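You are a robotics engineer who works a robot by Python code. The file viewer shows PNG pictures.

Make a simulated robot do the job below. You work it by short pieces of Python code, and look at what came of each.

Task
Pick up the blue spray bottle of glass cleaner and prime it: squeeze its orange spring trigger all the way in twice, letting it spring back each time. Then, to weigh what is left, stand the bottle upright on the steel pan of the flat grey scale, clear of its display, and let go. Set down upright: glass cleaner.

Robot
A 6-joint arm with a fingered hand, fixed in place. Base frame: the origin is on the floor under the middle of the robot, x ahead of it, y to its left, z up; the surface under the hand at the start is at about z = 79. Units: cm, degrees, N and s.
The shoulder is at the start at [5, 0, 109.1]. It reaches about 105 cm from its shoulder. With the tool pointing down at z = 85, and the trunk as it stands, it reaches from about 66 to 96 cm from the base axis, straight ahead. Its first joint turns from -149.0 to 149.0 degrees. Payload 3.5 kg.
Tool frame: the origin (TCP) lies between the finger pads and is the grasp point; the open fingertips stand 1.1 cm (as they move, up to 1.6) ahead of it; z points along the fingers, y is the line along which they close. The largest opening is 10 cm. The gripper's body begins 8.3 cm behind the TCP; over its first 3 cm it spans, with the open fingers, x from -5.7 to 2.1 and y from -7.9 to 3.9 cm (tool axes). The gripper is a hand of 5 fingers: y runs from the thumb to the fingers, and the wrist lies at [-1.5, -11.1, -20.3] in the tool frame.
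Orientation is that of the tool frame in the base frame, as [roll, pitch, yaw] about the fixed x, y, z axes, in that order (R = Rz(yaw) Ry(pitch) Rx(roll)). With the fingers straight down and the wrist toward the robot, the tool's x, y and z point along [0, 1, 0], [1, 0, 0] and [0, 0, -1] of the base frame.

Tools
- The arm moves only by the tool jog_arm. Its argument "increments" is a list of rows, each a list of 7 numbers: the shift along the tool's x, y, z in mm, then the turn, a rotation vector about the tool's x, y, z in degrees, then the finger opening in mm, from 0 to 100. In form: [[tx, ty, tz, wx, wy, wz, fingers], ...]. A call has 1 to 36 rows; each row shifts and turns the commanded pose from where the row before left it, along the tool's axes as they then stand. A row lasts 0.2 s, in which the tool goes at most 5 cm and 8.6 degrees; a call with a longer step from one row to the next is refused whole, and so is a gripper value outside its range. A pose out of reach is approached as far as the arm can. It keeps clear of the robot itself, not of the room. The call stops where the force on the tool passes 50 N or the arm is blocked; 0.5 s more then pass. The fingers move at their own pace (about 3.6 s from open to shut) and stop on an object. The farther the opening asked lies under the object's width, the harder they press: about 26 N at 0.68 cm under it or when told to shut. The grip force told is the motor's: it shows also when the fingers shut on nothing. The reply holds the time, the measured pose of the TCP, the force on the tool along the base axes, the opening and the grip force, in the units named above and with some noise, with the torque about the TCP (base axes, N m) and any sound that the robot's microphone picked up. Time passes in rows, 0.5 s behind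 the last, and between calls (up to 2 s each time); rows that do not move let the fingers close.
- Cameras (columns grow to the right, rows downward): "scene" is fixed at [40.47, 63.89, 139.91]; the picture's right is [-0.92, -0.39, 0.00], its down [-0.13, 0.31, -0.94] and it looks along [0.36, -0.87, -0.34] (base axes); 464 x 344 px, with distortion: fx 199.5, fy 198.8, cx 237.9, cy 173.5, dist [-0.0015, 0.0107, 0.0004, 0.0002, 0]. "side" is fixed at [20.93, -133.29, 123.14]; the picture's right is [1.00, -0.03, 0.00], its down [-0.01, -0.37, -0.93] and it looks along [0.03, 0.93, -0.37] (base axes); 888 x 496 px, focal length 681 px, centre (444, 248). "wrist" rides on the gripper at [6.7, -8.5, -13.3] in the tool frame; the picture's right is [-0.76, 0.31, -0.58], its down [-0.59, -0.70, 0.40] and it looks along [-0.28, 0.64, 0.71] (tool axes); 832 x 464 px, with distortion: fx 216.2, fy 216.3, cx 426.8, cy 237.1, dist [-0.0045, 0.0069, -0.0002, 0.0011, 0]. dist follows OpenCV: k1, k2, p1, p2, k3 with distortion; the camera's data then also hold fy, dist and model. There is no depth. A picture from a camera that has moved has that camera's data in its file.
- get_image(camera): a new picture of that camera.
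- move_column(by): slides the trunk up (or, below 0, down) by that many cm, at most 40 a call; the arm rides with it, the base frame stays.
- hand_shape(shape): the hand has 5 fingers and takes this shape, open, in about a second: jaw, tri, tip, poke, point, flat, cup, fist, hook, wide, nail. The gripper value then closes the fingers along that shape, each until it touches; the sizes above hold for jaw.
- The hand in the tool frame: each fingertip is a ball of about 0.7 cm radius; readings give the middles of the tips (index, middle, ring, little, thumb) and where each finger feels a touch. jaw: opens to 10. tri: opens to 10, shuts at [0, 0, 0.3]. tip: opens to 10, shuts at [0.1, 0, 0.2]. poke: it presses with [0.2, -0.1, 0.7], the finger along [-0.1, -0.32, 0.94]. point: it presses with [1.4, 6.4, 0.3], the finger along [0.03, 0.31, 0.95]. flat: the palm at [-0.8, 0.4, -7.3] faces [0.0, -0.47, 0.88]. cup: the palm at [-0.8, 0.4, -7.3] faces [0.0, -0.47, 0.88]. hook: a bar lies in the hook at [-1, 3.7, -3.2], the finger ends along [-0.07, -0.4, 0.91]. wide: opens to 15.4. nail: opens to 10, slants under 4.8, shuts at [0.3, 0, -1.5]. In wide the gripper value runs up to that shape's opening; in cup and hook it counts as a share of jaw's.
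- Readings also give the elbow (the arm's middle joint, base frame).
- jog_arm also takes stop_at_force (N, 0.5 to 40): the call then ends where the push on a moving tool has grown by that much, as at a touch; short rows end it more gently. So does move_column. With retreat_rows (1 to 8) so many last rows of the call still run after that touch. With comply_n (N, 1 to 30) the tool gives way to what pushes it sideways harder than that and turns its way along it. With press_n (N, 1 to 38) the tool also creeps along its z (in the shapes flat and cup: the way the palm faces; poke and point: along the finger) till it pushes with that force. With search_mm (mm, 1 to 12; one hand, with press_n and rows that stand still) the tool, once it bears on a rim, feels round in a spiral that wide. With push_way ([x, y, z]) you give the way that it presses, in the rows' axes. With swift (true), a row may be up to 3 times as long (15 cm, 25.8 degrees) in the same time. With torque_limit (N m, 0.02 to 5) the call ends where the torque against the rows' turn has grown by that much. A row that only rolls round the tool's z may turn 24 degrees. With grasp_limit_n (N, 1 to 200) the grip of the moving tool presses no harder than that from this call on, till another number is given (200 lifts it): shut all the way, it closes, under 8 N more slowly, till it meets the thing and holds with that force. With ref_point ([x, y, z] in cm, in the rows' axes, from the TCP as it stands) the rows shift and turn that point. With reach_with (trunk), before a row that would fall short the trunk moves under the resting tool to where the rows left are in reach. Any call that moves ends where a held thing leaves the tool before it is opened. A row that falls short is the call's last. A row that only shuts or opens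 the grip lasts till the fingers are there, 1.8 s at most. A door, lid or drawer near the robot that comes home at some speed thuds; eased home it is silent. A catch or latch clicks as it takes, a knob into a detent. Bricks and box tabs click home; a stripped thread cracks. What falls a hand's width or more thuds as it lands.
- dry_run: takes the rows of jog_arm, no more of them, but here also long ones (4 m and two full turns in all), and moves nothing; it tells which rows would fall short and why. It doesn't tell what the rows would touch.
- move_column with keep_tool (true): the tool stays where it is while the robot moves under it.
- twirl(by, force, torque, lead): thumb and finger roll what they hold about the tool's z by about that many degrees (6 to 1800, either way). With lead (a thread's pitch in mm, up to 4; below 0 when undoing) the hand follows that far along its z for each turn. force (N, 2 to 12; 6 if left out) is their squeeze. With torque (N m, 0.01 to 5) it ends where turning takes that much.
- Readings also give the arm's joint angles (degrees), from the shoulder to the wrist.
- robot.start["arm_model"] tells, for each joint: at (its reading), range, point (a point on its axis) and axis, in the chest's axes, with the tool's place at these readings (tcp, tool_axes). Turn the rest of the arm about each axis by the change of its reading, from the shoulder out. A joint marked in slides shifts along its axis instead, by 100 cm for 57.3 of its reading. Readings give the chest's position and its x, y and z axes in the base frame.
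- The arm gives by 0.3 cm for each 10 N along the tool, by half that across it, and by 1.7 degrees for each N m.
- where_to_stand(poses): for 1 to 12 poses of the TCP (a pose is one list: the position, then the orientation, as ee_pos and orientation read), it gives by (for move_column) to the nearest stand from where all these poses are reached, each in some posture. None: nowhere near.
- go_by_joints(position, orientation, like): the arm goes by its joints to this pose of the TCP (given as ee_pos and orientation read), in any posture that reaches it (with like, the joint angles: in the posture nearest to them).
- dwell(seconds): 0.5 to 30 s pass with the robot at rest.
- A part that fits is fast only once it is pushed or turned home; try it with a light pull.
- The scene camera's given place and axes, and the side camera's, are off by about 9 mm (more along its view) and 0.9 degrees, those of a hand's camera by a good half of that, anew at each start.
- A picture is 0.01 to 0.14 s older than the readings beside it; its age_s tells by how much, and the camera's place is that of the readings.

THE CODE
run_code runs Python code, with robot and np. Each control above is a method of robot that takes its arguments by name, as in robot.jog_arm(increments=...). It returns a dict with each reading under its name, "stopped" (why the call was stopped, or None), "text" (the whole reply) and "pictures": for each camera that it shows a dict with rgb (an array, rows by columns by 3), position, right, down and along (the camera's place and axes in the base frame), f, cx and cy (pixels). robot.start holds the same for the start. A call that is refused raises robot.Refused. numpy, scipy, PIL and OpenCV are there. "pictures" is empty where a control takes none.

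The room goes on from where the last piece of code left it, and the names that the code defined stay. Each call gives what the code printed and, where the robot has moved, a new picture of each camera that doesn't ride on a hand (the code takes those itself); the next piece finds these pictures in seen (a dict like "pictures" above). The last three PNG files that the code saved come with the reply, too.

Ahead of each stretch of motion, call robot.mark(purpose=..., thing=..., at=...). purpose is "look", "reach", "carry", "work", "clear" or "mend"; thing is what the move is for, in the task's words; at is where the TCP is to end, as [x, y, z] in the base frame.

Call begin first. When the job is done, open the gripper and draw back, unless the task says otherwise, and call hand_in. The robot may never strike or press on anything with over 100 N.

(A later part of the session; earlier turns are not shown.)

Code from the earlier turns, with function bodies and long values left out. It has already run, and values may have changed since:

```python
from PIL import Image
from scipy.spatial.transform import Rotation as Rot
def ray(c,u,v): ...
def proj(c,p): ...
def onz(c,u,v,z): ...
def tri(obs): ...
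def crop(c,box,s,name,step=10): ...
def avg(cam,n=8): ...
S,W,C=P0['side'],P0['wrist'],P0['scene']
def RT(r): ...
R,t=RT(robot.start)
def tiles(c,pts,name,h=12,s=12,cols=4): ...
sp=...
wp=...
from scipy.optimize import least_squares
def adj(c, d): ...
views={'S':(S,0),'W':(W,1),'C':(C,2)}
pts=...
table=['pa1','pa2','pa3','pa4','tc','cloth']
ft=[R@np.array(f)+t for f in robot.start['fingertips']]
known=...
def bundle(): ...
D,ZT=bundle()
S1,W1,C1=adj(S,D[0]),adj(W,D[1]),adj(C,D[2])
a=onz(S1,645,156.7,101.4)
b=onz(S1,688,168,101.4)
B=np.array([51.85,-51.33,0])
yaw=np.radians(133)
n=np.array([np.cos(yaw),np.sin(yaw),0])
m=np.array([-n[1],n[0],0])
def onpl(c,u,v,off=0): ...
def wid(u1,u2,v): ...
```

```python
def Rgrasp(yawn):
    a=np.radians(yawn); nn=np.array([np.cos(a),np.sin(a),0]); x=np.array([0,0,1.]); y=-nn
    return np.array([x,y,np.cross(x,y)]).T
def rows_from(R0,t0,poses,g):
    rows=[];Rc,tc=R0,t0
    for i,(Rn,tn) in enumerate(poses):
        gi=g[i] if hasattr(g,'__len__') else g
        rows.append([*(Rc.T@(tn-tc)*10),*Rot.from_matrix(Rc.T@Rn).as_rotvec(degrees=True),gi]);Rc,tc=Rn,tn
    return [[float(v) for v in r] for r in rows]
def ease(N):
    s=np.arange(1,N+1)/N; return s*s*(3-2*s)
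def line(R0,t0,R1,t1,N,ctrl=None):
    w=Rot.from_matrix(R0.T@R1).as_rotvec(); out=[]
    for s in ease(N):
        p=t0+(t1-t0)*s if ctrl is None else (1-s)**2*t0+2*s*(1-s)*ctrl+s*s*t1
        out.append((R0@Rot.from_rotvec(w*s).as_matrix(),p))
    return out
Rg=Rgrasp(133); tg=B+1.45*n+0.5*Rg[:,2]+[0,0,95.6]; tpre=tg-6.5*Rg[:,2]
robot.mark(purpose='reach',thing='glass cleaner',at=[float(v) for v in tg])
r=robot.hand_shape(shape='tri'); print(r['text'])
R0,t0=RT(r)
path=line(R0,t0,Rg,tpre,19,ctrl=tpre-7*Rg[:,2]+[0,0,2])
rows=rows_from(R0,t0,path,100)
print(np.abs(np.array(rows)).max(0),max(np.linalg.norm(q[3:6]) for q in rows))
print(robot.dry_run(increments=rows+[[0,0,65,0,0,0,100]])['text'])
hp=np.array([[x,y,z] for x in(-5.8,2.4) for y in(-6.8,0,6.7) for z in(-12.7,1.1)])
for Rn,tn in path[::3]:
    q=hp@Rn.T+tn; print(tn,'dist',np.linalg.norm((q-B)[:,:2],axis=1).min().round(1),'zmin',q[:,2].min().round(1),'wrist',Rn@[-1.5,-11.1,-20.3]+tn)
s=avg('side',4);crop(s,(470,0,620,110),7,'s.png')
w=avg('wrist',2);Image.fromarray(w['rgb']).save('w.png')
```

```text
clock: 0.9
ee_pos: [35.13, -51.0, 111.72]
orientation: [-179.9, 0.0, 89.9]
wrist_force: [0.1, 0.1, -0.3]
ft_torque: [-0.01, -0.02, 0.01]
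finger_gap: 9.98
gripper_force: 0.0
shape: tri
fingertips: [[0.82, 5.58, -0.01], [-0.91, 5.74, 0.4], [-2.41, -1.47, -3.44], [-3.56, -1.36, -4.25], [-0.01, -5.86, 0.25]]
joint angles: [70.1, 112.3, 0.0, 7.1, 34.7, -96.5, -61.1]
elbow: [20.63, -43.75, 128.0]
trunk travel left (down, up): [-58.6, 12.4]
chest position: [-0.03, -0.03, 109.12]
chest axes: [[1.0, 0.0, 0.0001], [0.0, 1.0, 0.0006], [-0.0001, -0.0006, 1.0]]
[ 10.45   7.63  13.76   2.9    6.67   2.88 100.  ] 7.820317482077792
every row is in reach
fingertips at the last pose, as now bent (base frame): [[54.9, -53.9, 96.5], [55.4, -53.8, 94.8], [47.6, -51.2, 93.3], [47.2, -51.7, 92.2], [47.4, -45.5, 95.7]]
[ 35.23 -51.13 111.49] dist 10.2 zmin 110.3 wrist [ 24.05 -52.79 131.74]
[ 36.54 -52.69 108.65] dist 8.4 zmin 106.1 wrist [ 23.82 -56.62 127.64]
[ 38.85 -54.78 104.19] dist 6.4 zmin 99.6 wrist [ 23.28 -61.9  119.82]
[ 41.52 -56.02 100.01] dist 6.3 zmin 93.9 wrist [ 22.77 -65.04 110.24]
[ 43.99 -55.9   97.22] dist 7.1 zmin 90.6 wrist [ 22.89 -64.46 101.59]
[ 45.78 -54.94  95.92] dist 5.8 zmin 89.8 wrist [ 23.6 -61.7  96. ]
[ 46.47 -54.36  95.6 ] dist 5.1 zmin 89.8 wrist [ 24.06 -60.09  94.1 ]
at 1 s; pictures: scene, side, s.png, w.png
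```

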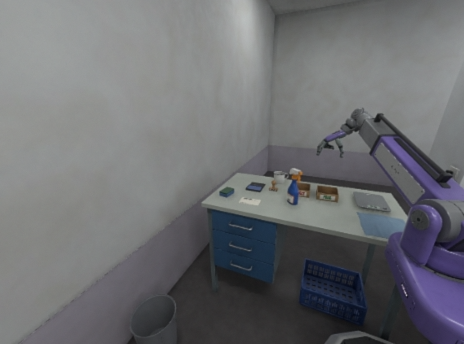

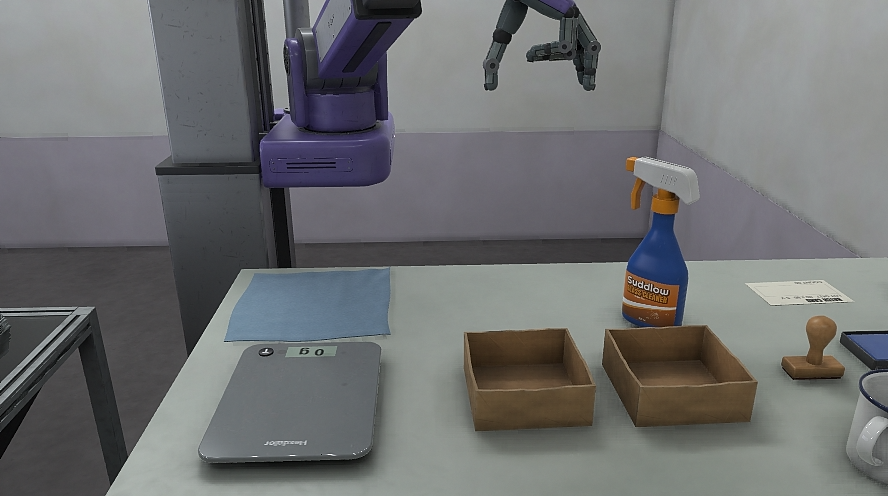

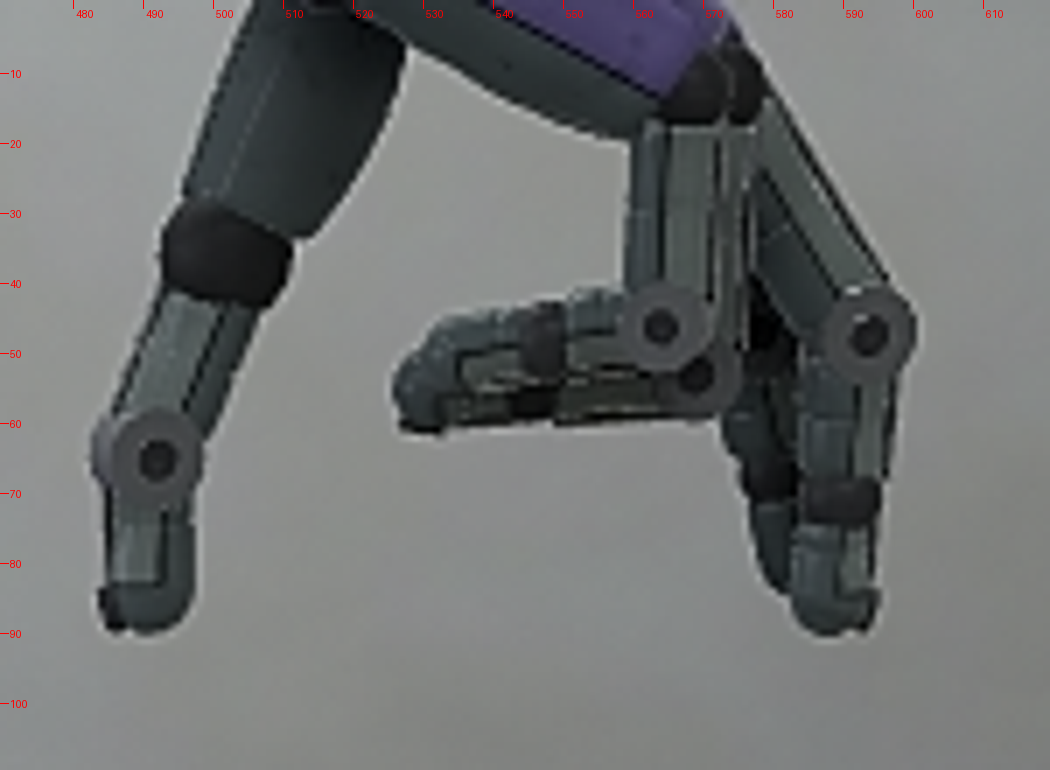

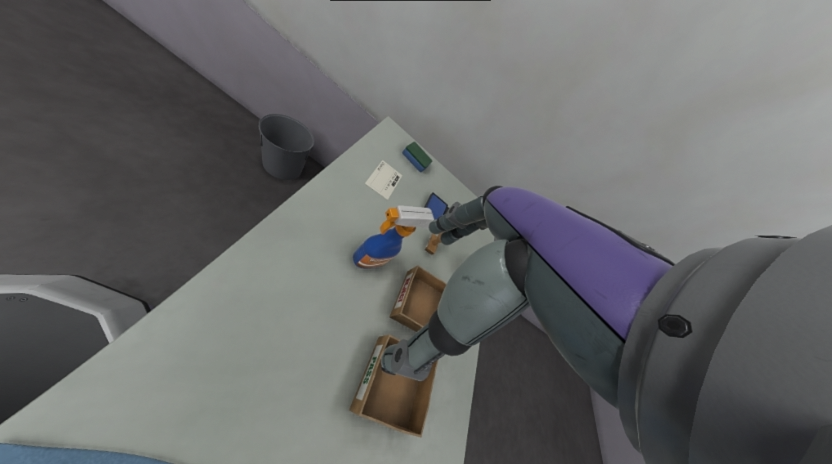

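```python
path=line(R0,t0,Rg,tpre,19,ctrl=tpre-5*Rg[:,2]+[0,0,2])
rows=rows_from(R0,t0,path,100-22*ease(19))
r=robot.jog_arm(increments=rows); print(r['text'])
r1=r
Sb=avg('side');Wb=avg('wrist');Cb=avg('scene')
crop(Sb,(560,140,720,280),7,'s.png')
Image.fromarray(Wb['rgb']).save('w.png')
crop(Wb,(290,150,480,340),6,'w2.png')
Rb,tb=RT(r)
for f in r['fingertips']:
    p=Rb@np.array(f)+tb; print(p,proj(S1,p),proj(adj(Wb,D[1]),p))
```

```text
clock: 5.8
ee_pos: [46.44, -54.56, 95.77]
orientation: [88.6, -89.8, 134.7]
wrist_force: [-0.5, 0.5, 0.0]
ft_torque: [-0.01, -0.02, 0.03]
finger_gap: 7.41
gripper_force: 0.0
shape: tri
fingertips: [[0.82, 4.62, 0.31], [-0.89, 4.69, 0.44], [-2.26, -1.71, -4.07], [-3.25, -1.66, -4.95], [0.01, -4.74, 0.31]]
joint angles: [72.5, 76.7, 0.0, 9.6, 92.8, -78.9, -13.7]
elbow: [20.92, -50.79, 96.54]
joints allow a turn about the tool's z of: [100.0, -50.0]
trunk travel left (down, up): [-58.6, 12.4]
chest position: [-0.03, -0.04, 109.13]
chest axes: [[1.0, 0.0, 0.0001], [0.0, 1.0, 0.0008], [-0.0001, -0.0008, 1.0]]
[ 49.83 -57.71  96.61] [665.21 217.67] [432.64 236.75]
[ 49.98 -57.67  94.9 ] [664.65 231.06] [445.38 247.26]
[ 42.31 -56.11  93.5 ] [597.01 238.07] [481.7  306.05]
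[ 41.71 -56.75  92.51] [592.68 247.59] [503.34 310.64]
[ 43.41 -50.9   95.76] [597.37 207.05] [402.   342.34]
at 6 s; pictures: scene, side, s.png, w.png, w2.png
```

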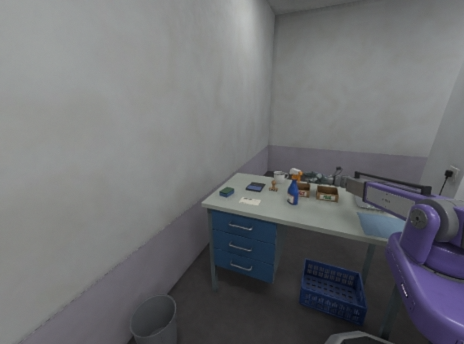

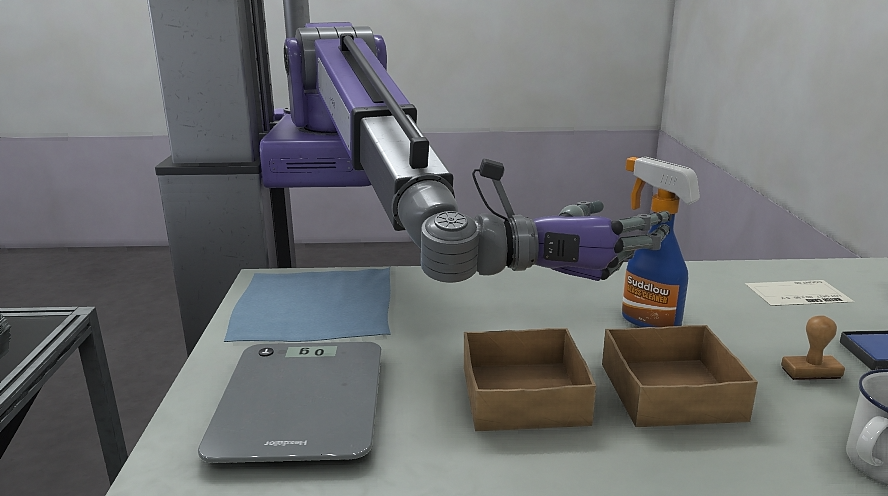

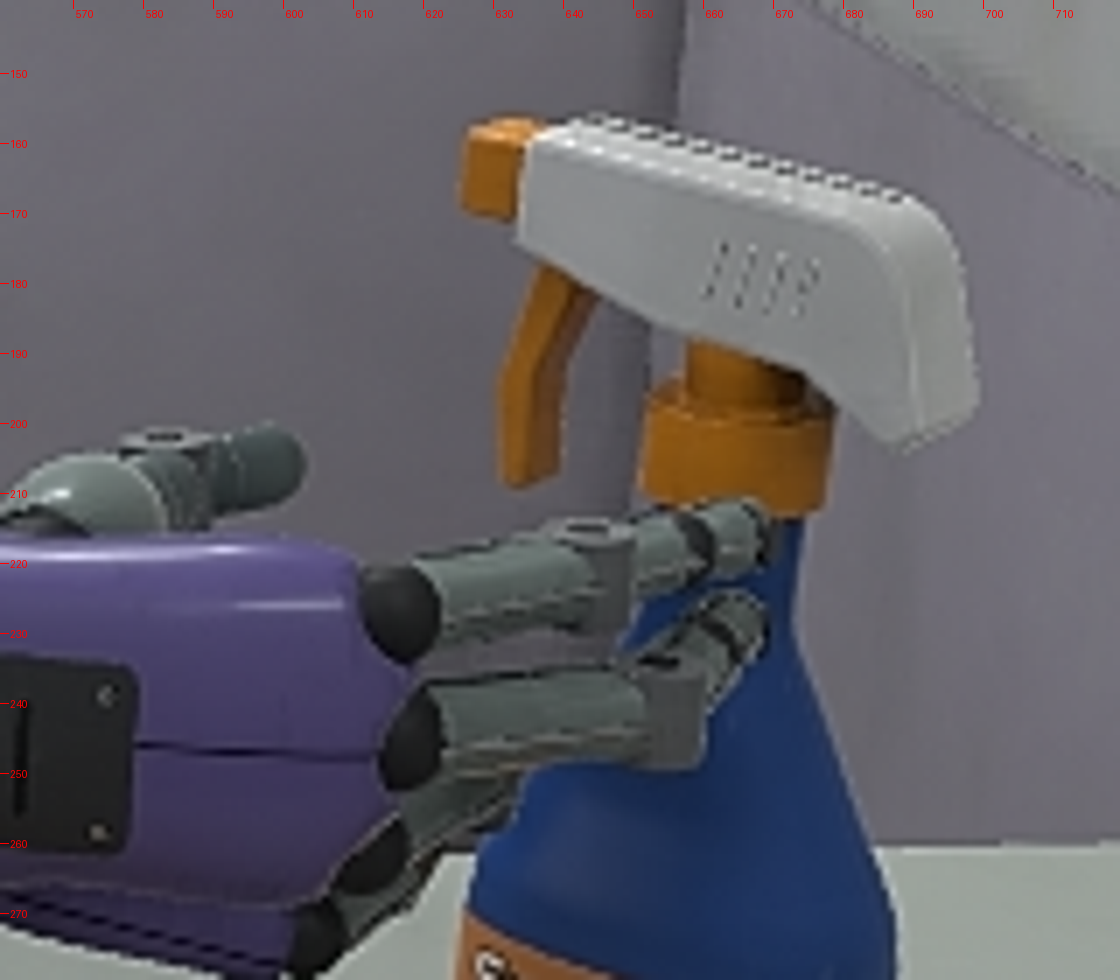

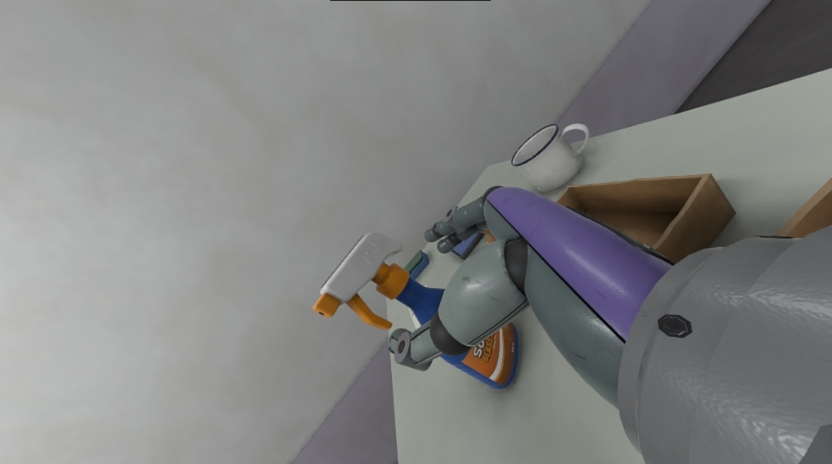

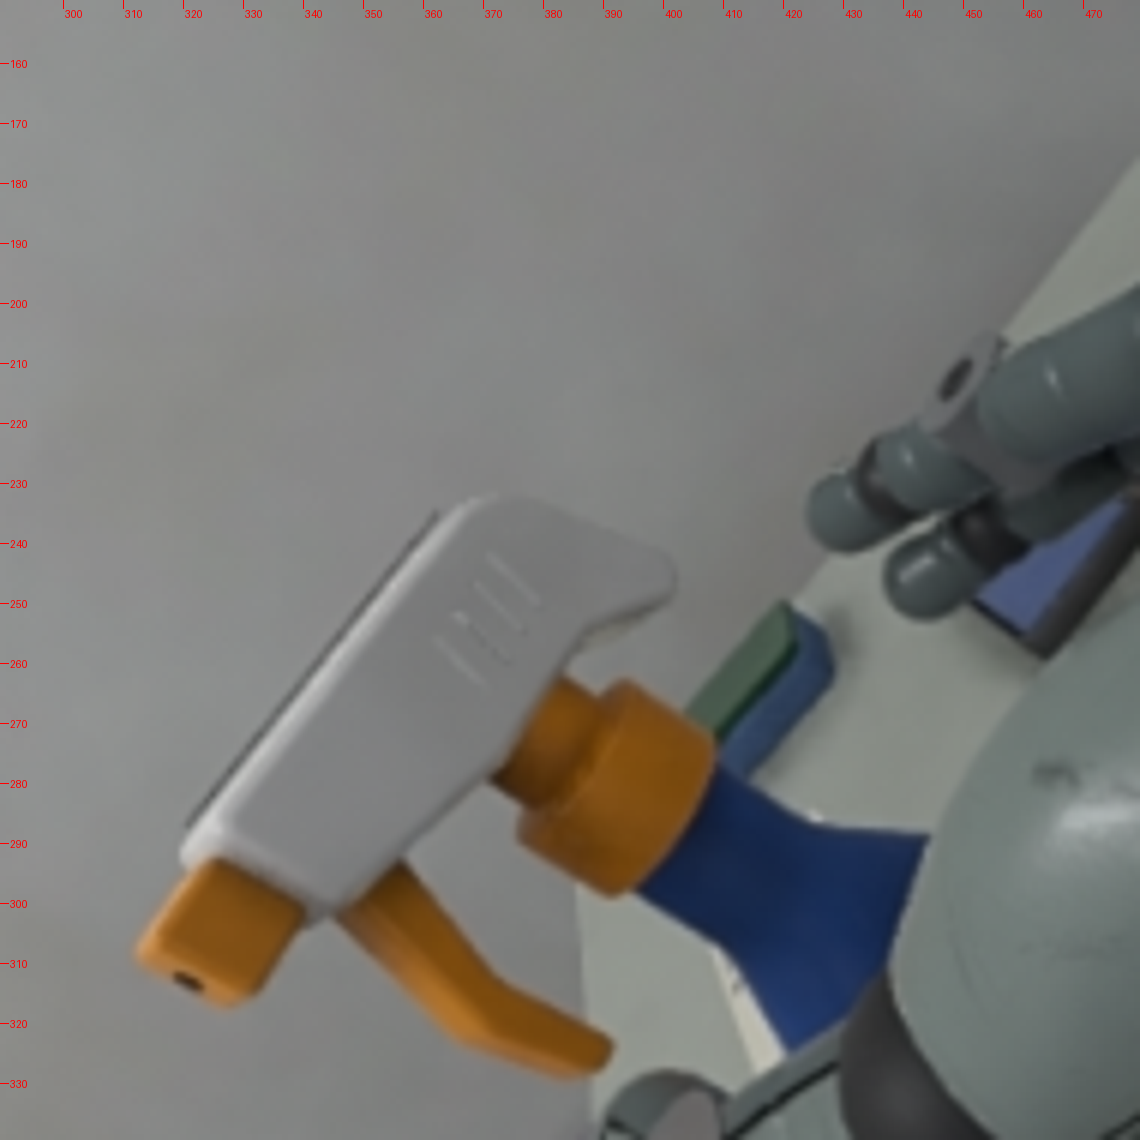

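```python
views['Wb']=(Wb,1)
pts.update({'hole':{'W':(387.5,213.7),'Wb':(320.7,312.7)},
'v1':{'S':(661.7,178),'Wb':(366,259.5)},'v4':{'S':(674.7,181),'Wb':(375.5,246.3)},
'beak':{'S':(687.5,204),'Wb':(402,247.5)},'ttip':{'S':(634.5,209),'Wb':(391.5,323.5)},
'hfl':{'S':(633.3,174),'Wb':(342,303),'W':(394.5,223)},'col':{'S':(664.7,203.4),'Wb':(392,281),'W':(405,226.5)},
'nozc':{'S':(626,158.7),'Wb':(314.5,308.5),'W':(391.7,216.5)}})
fb=[Rb@np.array(f)+tb for f in r1['fingertips']]
known=[k for k in known if k[1]!='W']+[(fb[4],'S',(597.5,205.5),.8),(fb[0],'S',(664,216.3),.8),(fb[1],'S',(663.5,229.8),.8),(fb[0],'Wb',(430.7,235),.8),(fb[1],'Wb',(443.8,245.7),.8)]
del pts['nozc']
D,ZT=bundle()
S1,W1,C1,Wb1=adj(S,D[0]),adj(W,D[1]),adj(C,D[2]),adj(Wb,D[1])
B=tri([(S1,664.7,203.4),(Wb1,392,281),(W1,405,226.5)])[0];B[2]=0
a=onz(W1,401,210,101.5);b=onz(W1,426,212,101.3);print(np.degrees(np.arctan2(*(a-b)[[1,0]])))
for nm,uv,off in [('trig back tip',(391.5,323.5),.55),('trig front tip',(389,328),.55),('front tip far',(383,329),-.55),('knee far',(366,322),-.55),('back knee',(373.5,312),.55),('beak',(402,247.5),1.2),('under',(386,255.5),1.2),('col top',(384.5,275),0),('col bot',(400.5,286.5),0),('col bot R',(409.5,273.5),0),('col bot F',(391.5,299.5),0),('neck R',(421,285),0),('neck F',(409,307),0)]:
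    print(nm,onpl(Wb1,*uv,off))
for nm in ['hole','ttip','beak','hfl','v1','v4']:
    p=tri([(adj(views[k][0],D[views[k][1]]),*uv) for k,uv in pts[nm].items()])[0]; print(nm,round((p-B)@n,2),round((p-B)@m,2),round(p[2],2))
```

```text
cost 15.050544255940999 table 79.24759028214119
[[ 0.77  0.03 -0.7  -0.27 -0.25  0.05]
 [ 0.24 -0.05 -0.21  0.34  0.07  0.25]
 [-0.03  0.09  0.01 -0.79  0.34  0.44]]
p1 [ 25.74 -62.3   84.01]
p2 [ 38.18 -61.66  83.98]
p3 [ 26.23 -74.78  83.98]
r1 [ 42.6  -62.13  84.06]
r2 [ 55.14 -61.57  84.08]
pa1 [ 70.61 -47.16  79.32]
pa2 [ 70.21 -39.52  79.31]
pa3 [ 82.97 -38.74  79.29]
pa4 [ 83.39 -46.43  79.3 ]
tc [104.44 -29.92  79.27]
cloth [ 15.2  -31.64  79.31]
noz [ 48.32 -47.76 101.28]
hole [ 48.13 -47.29 100.42]
v1 [ 50.91 -52.2   99.81]
v4 [ 52.12 -53.5   99.74]
beak [ 53.59 -54.77  97.2 ]
ttip [ 48.87 -49.16  94.68]
hfl [ 48.24 -48.86  99.49]
col [ 51.91 -51.58  96.24]
max res 1.7533532736139061 [-0.93 -0.99  1.28 -0.27 -0.03 -0.12 -1.33 -0.77 -0.97 -0.8  -0.54  0.59
  0.51  0.37  0.45  0.15 -0.01  0.59 -0.21  0.48]
131.99717745922567
trig back tip (np.float64(3.82), np.float64(94.66))
trig front tip (np.float64(4.27), np.float64(94.71))
front tip far (np.float64(4.28), np.float64(94.79))
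knee far (np.float64(4.49), np.float64(96.57))
back knee (np.float64(3.76), np.float64(96.68))
beak (np.float64(-3.31), np.float64(97.28))
under (np.float64(-1.36), np.float64(98.36))
col top (np.float64(-0.11), np.float64(97.24))
col bot (np.float64(-0.03), np.float64(95.15))
col bot R (np.float64(-1.93), np.float64(94.82))
col bot F (np.float64(1.67), np.float64(95.45))
neck R (np.float64(-1.56), np.float64(93.01))
neck F (np.float64(1.35), np.float64(93.38))
hole 5.71 -0.16 100.41
ttip 3.83 0.57 94.69
beak -3.5 0.94 97.19
hfl 4.41 0.9 99.49
v1 0.21 1.15 99.8
v4 -1.56 1.15 99.74
at 6 s; pictures: none, as the robot has not moved
```

```python
tg=B+1.42*n+0.4*Rg[:,2]+[0,0,95.6]
robot.mark(purpose='reach',thing='glass cleaner',at=[float(v) for v in tg])
tc=(tpre+tb)/2
r=robot.jog_arm(increments=rows_from(Rg,tc,line(Rg,tc,Rg,tg,7),78)); print(tg);print(r['text'])
def look(r=None):
    global Sx,Wx
    Sx=avg('side',4);Wx=avg('wrist',4)
    u,v=proj(S1,r['ee_pos']).astype(int)
    crop(Sx,(u-80,v-70,u+80,v+70),6,'s.png')
    crop(Wx,(320,200,490,370),6,'w.png')
look(r); Wopen=Wx; Sopen=Sx; ropen=r
```

```text
[ 51.22 -50.26  95.6 ]
clock: 7.6
ee_pos: [51.24, -50.2, 95.75]
orientation: [105.8, -89.9, 117.2]
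wrist_force: [0.0, -0.8, -1.8]
ft_torque: [0.02, 0.0, 0.0]
finger_gap: 7.46
gripper_force: 0.0
shape: tri
fingertips: [[0.82, 4.62, 0.31], [-0.89, 4.69, 0.44], [-2.26, -1.71, -4.07], [-3.25, -1.66, -4.95], [0.01, -4.74, 0.31]]
touch: [[1.54, 4.79, 0.07], -, -, -, -]
joint angles: [66.9, 76.2, 0.0, 8.3, 94.3, -73.5, -14.6]
elbow: [25.05, -46.84, 96.41]
joints allow a turn about the tool's z of: [110.0, -50.0]
trunk travel left (down, up): [-58.6, 12.4]
chest position: [-0.01, -0.04, 109.12]
chest axes: [[1.0, 0.0, -0.0001], [0.0, 1.0, 0.0007], [0.0001, -0.0007, 1.0]]
at 8 s; pictures: scene, side, s.png, w.png
```

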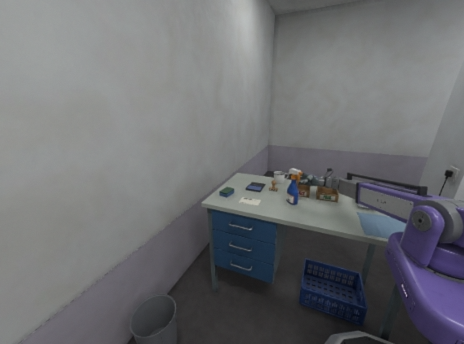

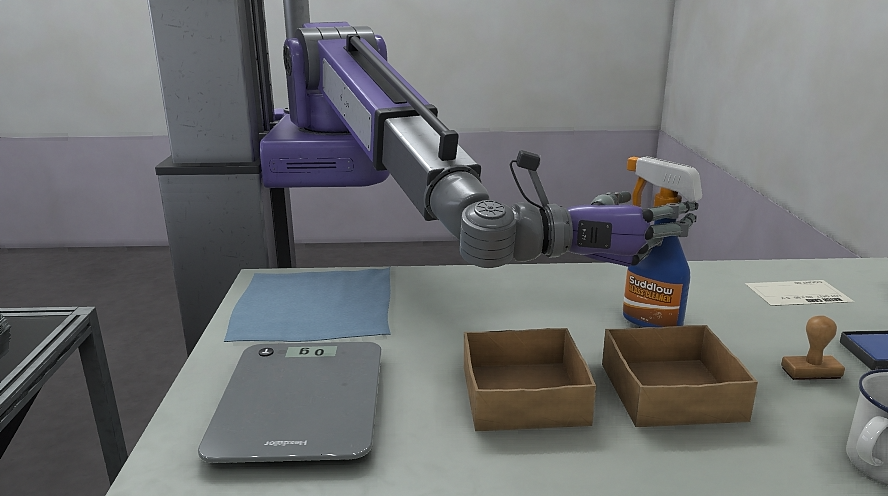

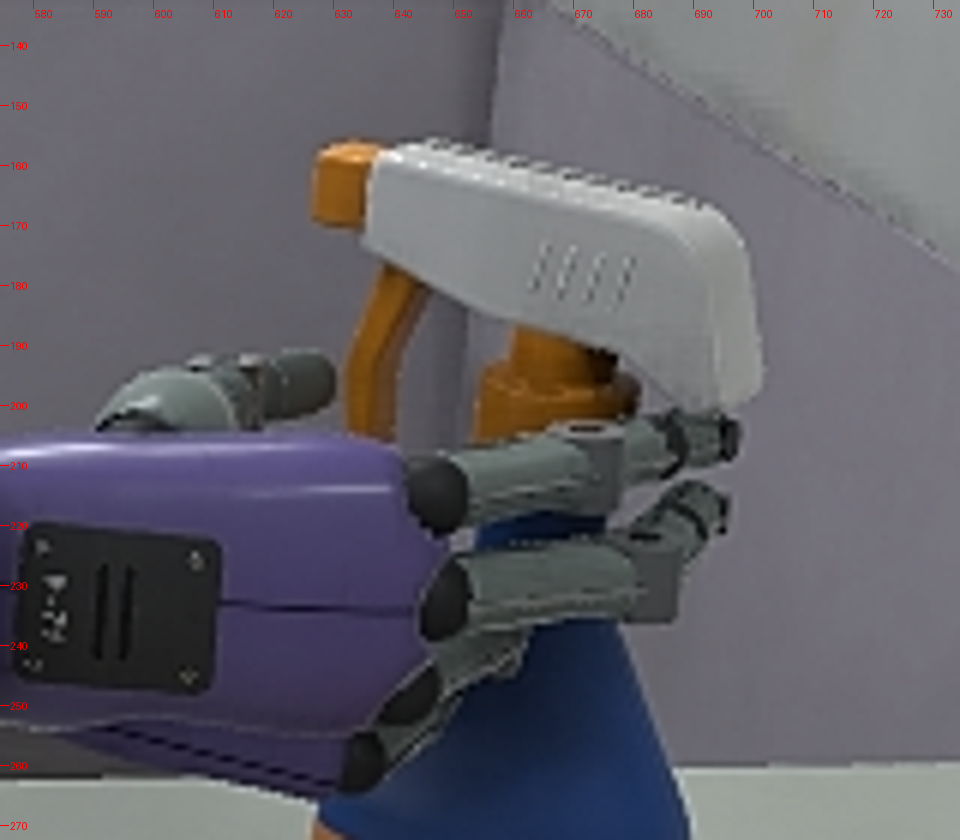

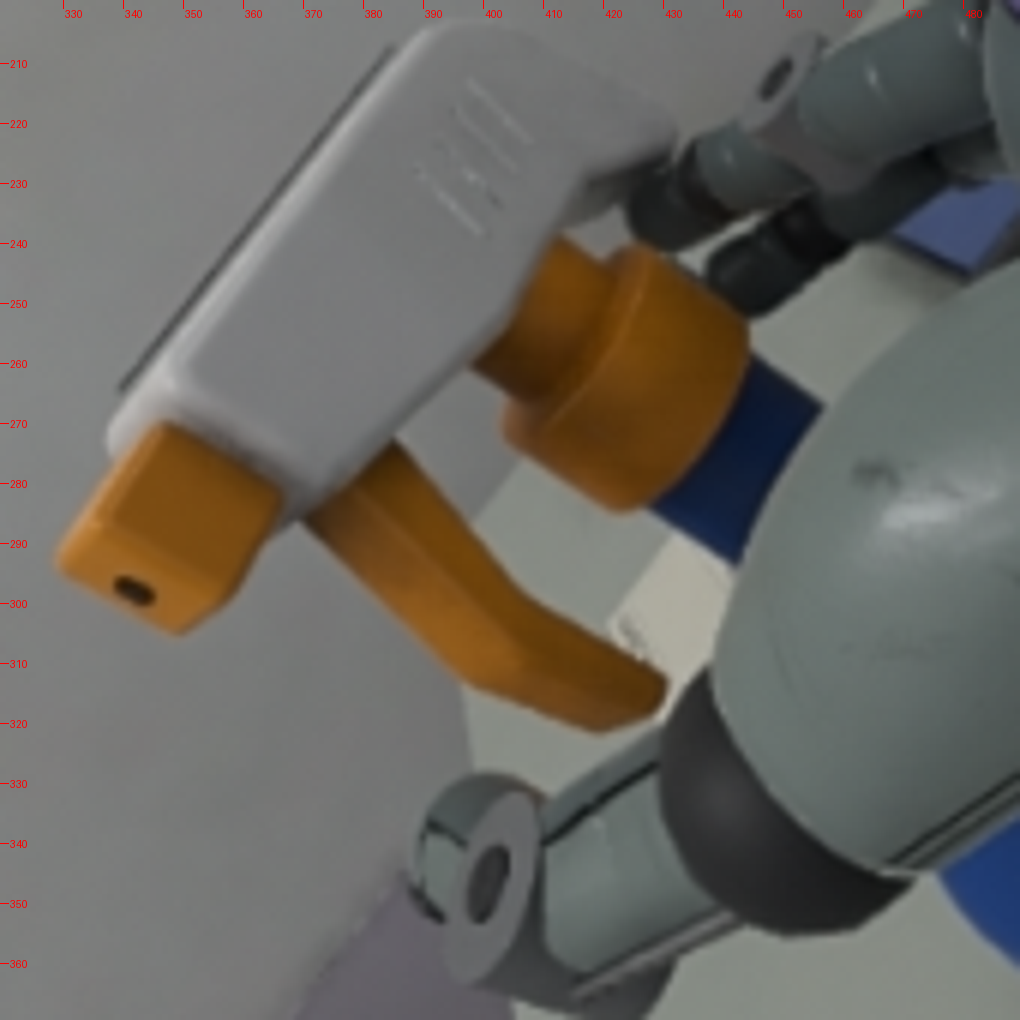

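```python
model={}
for nm in ['hole','ttip','beak','hfl','v1','v4','col']:
    p=tri([(adj(views[k][0],D[views[k][1]]),*uv) for k,uv in pts[nm].items()])[0]; model[nm]=np.array([(p-B)@n,(p-B)@m,p[2]-96.24])
def fitpose(obs,p0,yaw0=133):
    def res(x):
        Rm=Rot.from_euler('xyz',x[3:],degrees=True).as_matrix()
        return np.concatenate([proj(c,Rm@model[k]+x[:3])-uv for k,c,uv in obs])
    o=least_squares(res,[*p0,0,0,yaw0]); print('pose',o.x,'rms',np.sqrt(np.mean(o.fun**2)).round(2)); return o.x
w=adj(Wx,D[1])
x=fitpose([('hole',w,(341.7,298)),('v1',w,(395,233)),('v4',w,(403,218.3)),('ttip',w,(430.5,313)),('beak',w,(431.7,222)),('col',w,(423.5,262.5)),('v1',S1,(664.3,176.5)),('v4',S1,(678.7,179)),('hfl',S1,(634.7,173.3)),('col',S1,(667.5,201.7))],[*B[:2],96.2])
Rn,tn=RT(r);Rm=Rot.from_euler('xyz',x[3:],degrees=True).as_matrix()
for nm,q in [('collar',[0,0,0]),('trig tip front',[4.3,0,-1.55]),('knee',[4.5,0,.4])]: print(nm,Rn.T@(Rm@q+x[:3]-tn))
a=crop(Sb,(610,255,700,335),6,'/tmp/t.jpg');b=crop(Sx,(610,255,700,335),6,'/tmp/t.jpg')
im=Image.new('RGB',(1080,480));im.paste(a,(0,0));im.paste(b,(540,0));im.save('s.png')
```

```text
pose [ 52.31 -51.31  96.21   0.69   0.8  136.29] rms 0.68
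collar [0.46 1.54 0.02]
trig tip front [-1.14 -2.73 -0.24]
knee [ 0.8  -2.95 -0.23]
at 8 s; pictures: s.png
```

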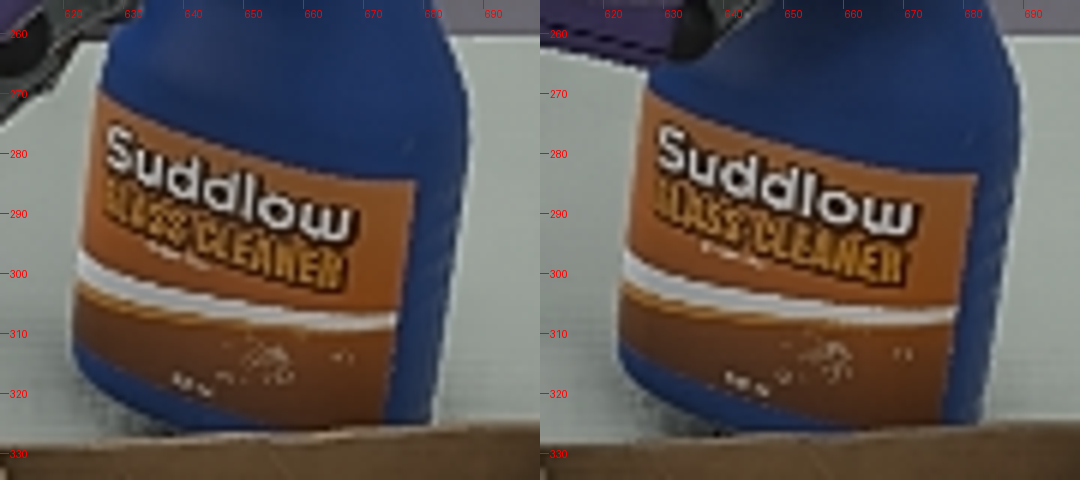

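```python
robot.mark(purpose='reach',thing='glass cleaner',at=[51.45,-50.0,95.6])
r=robot.jog_arm(increments=[[-1.5,0,0,0,0,0,73],[0,0,1.5,1.5,0,0,68],[0,0,1.5,1.5,0,0,64],[0,0,0,0,0,0,55],[0,0,0,0,0,0,55],[0,0,0,0,0,0,55]],grasp_limit_n=4)
print(r['text']);look(r)
```

```text
clock: 9.2
ee_pos: [51.46, -50.08, 95.39]
orientation: [100.2, -89.9, 125.9]
wrist_force: [0.2, -0.9, -0.2]
mean force: [-0.09, -0.69, 0.08]
ft_torque: [0.0, 0.0, -0.01]
finger_gap: 5.74
gripper_force: 3.8
shape: tri
fingertips: [[0.94, 3.41, 0.44], [-0.92, 3.65, 0.36], [-2.27, -1.91, -5.13], [-3.21, -1.65, -5.74], [0.02, -3.86, 0.29]]
touch: [[0.87, 3.0, -0.41], -, -, -, [0.17, -3.21, 0.33]]
joint angles: [66.9, 76.3, 0.0, 9.0, 93.5, -76.3, -14.2]
elbow: [25.42, -47.91, 96.36]
joints allow a turn about the tool's z of: [110.0, -50.0]
trunk travel left (down, up): [-58.6, 12.4]
chest position: [-0.01, -0.04, 109.12]
chest axes: [[1.0, 0.0, -0.0001], [0.0, 1.0, 0.0008], [0.0001, -0.0008, 1.0]]
at 9 s; pictures: scene, side, s.png, w.png
```

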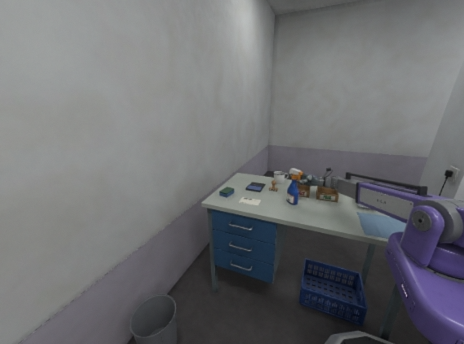

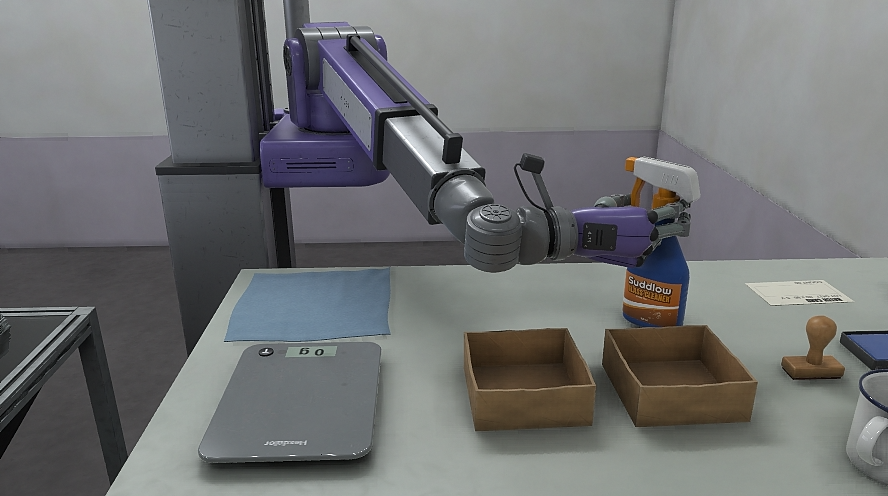

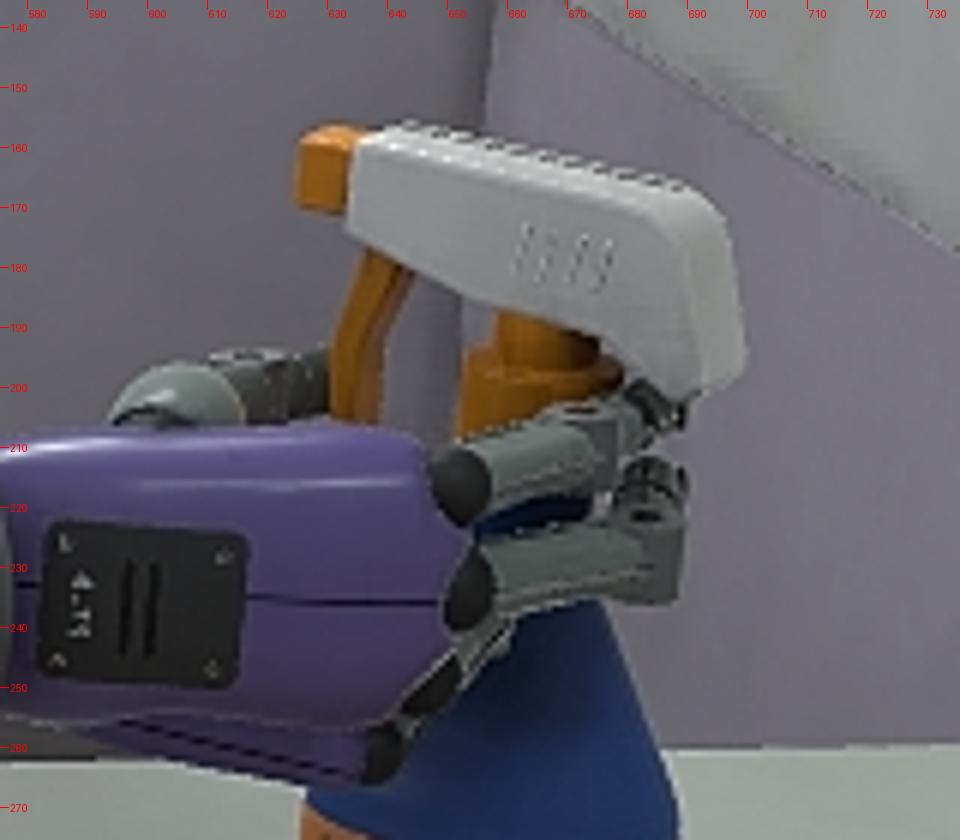

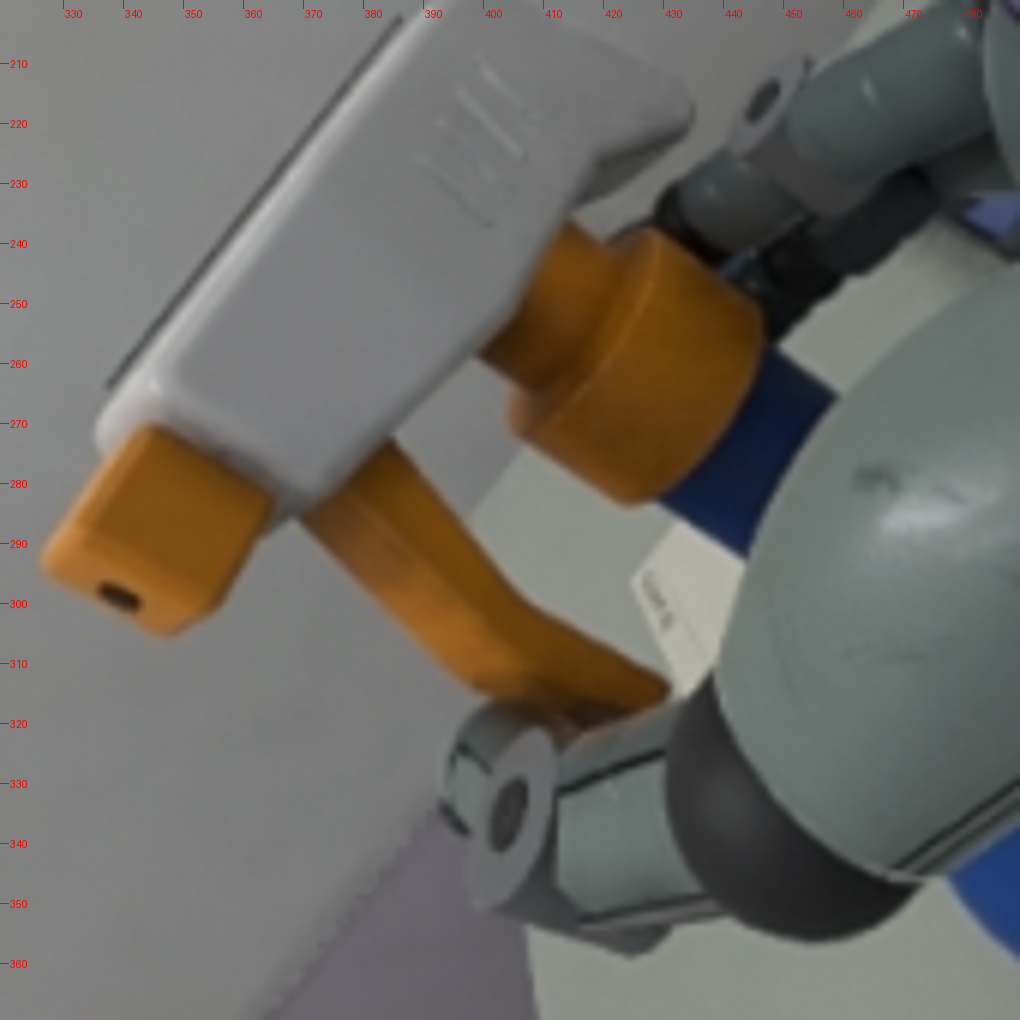

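```python
W4=Wx;S4=Sx;r4=r
robot.mark(purpose='carry',thing='glass cleaner',at=[51.45,-50.1,97.9])
r=robot.jog_arm(increments=[[0,0,0,0,0,0,55],[2,0,0,0,0,0,55],[4,0,0,0,0,0,55],[6,0,0,0,0,0,55],[6,0,0,0,0,0,55],[5,0,0,0,0,0,55],[2,0,0,0,0,0,55],[0,0,0,0,0,0,55],[0,0,0,0,0,0,55],[0,0,0,0,0,0,55]],grasp_limit_n=6)
print(r['text']);look(r)
```

```text
clock: 11.3
ee_pos: [51.42, -49.97, 97.92]
orientation: [-175.8, -90.0, 41.8]
wrist_force: [-0.2, 0.0, -5.8]
mean force: [0.35, -0.26, -4.89]
ft_torque: [0.05, 0.04, -0.01]
finger_gap: 5.59
gripper_force: 5.5
shape: tri
fingertips: [[0.87, 3.42, 0.41], [-0.87, 3.33, 0.3], [-2.28, -1.89, -5.44], [-3.19, -1.7, -6.23], [-0.09, -3.76, 0.25]]
touch: [[0.84, 2.96, -0.39], -, -, -, [-0.04, -3.25, 0.26]]
joint angles: [66.9, 78.4, 0.0, 8.6, 92.9, -76.2, -11.8]
elbow: [25.46, -48.0, 98.55]
joints allow a turn about the tool's z of: [100.0, -50.0]
trunk travel left (down, up): [-58.6, 12.4]
chest position: [0.05, -0.23, 109.19]
chest axes: [[1.0, 0.0, -0.0004], [0.0, 1.0, 0.001], [0.0004, -0.001, 1.0]]
at 11 s; pictures: scene, side, s.png, w.png
```

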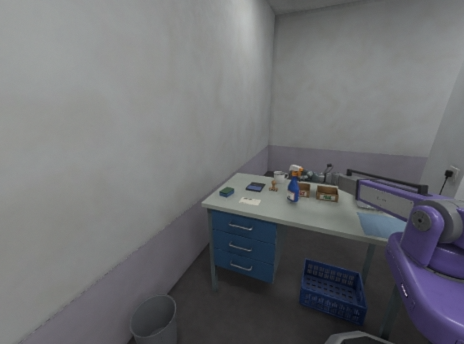

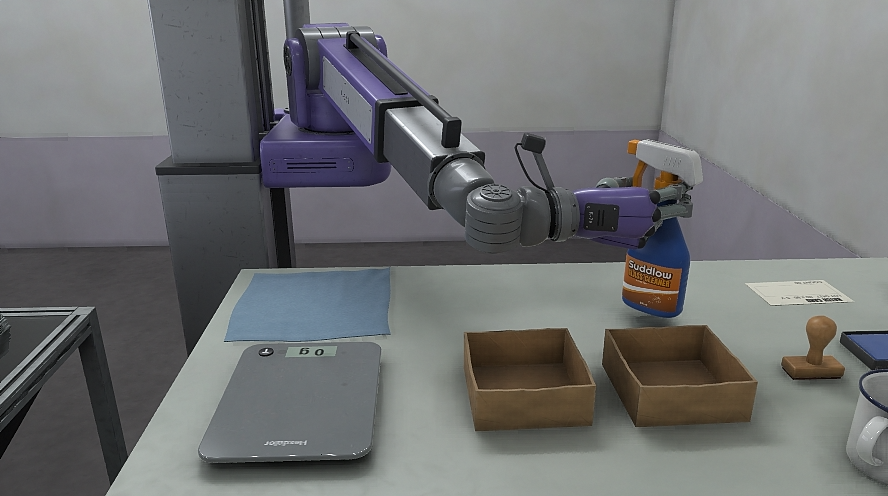

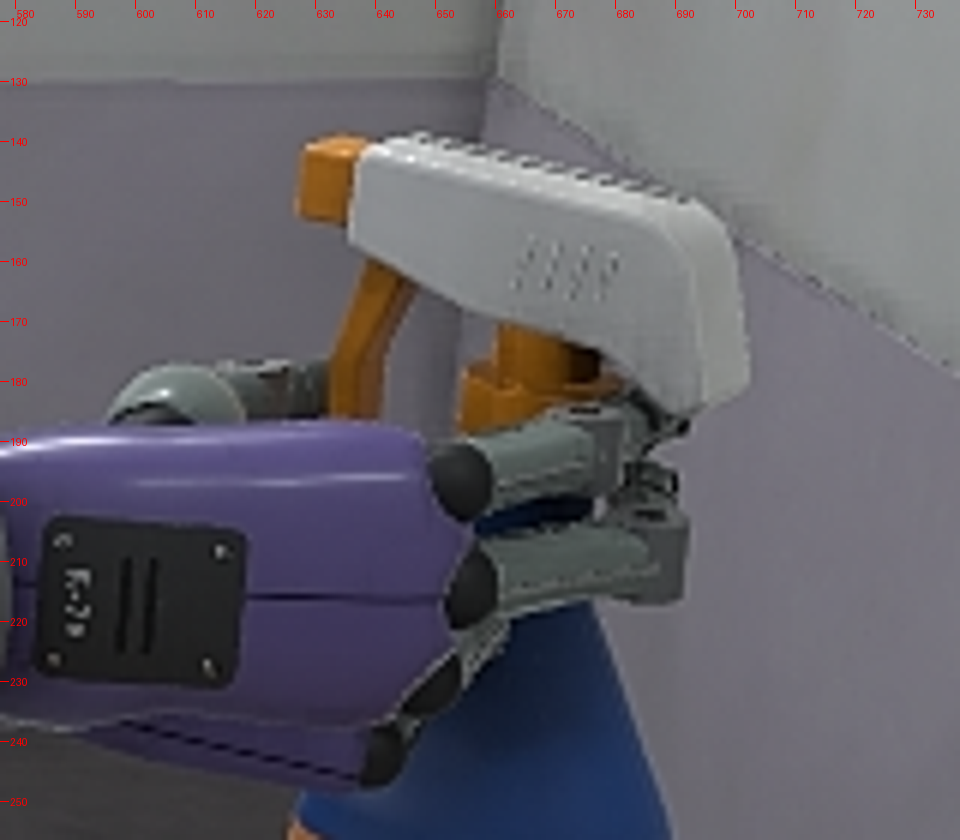

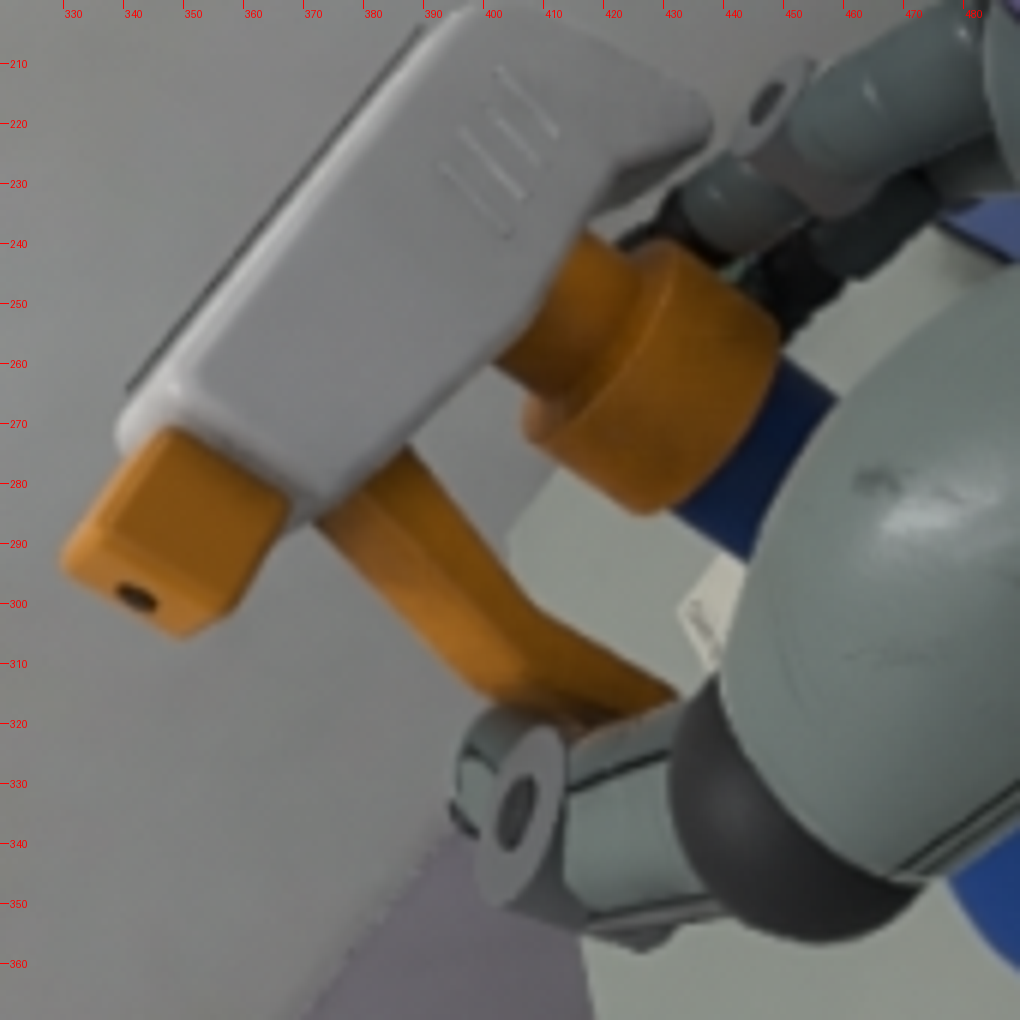

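```python
W6=Wx;S6=Sx
robot.mark(purpose='carry',thing='glass cleaner',at=[51.45,-50.0,101.9])
r=robot.jog_arm(increments=[[d,0,0,0,0,0,55] for d in (3,7,10,10,7,3)],grasp_limit_n=7)
def brief(r): print({k:r.get(k) for k in('clock','ee_pos','wrist_force','finger_gap','gripper_force','touch','stopped')},[r['fingertips'][i] for i in(0,1,4)],[l for l in r['text'].split('\n') if 'sound' in l.lower() or 'hear' in l.lower()])
brief(r)
Wrest=avg('wrist',4);Srest=avg('side',4)
robot.mark(purpose='work',thing='orange spring trigger',at=[51.45,-50.0,101.9])
r=robot.jog_arm(increments=[[0,0,0,0,0,0,g] for g in (51,47,43)],grasp_limit_n=20)
brief(r);look(r)
```

```text
{'clock': 12.8, 'ee_pos': [51.55, -50.13, 101.94], 'wrist_force': [-0.1, 0.4, -5.7], 'finger_gap': 5.59, 'gripper_force': 5.2, 'touch': [[0.81, 2.98, -0.46], None, None, None, [-0.02, -3.19, 0.26]], 'stopped': None} [[0.87, 3.42, 0.41], [-0.9, 3.56, 0.29], [-0.07, -3.64, 0.28]] []
{'clock': 14.0, 'ee_pos': [51.55, -50.14, 101.93], 'wrist_force': [-0.6, 0.3, -4.9], 'finger_gap': 3.97, 'gripper_force': 5.5, 'touch': [[0.9, 2.39, -0.19], [-0.68, 2.08, 0.06], None, None, [0.1, -2.54, 0.31]], 'stopped': None} [[0.83, 2.75, 0.37], [-0.92, 2.53, 0.32], [-0.12, -2.91, 0.26]] ['heard: click']
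at 14 s; pictures: scene, side, s.png, w.png
```

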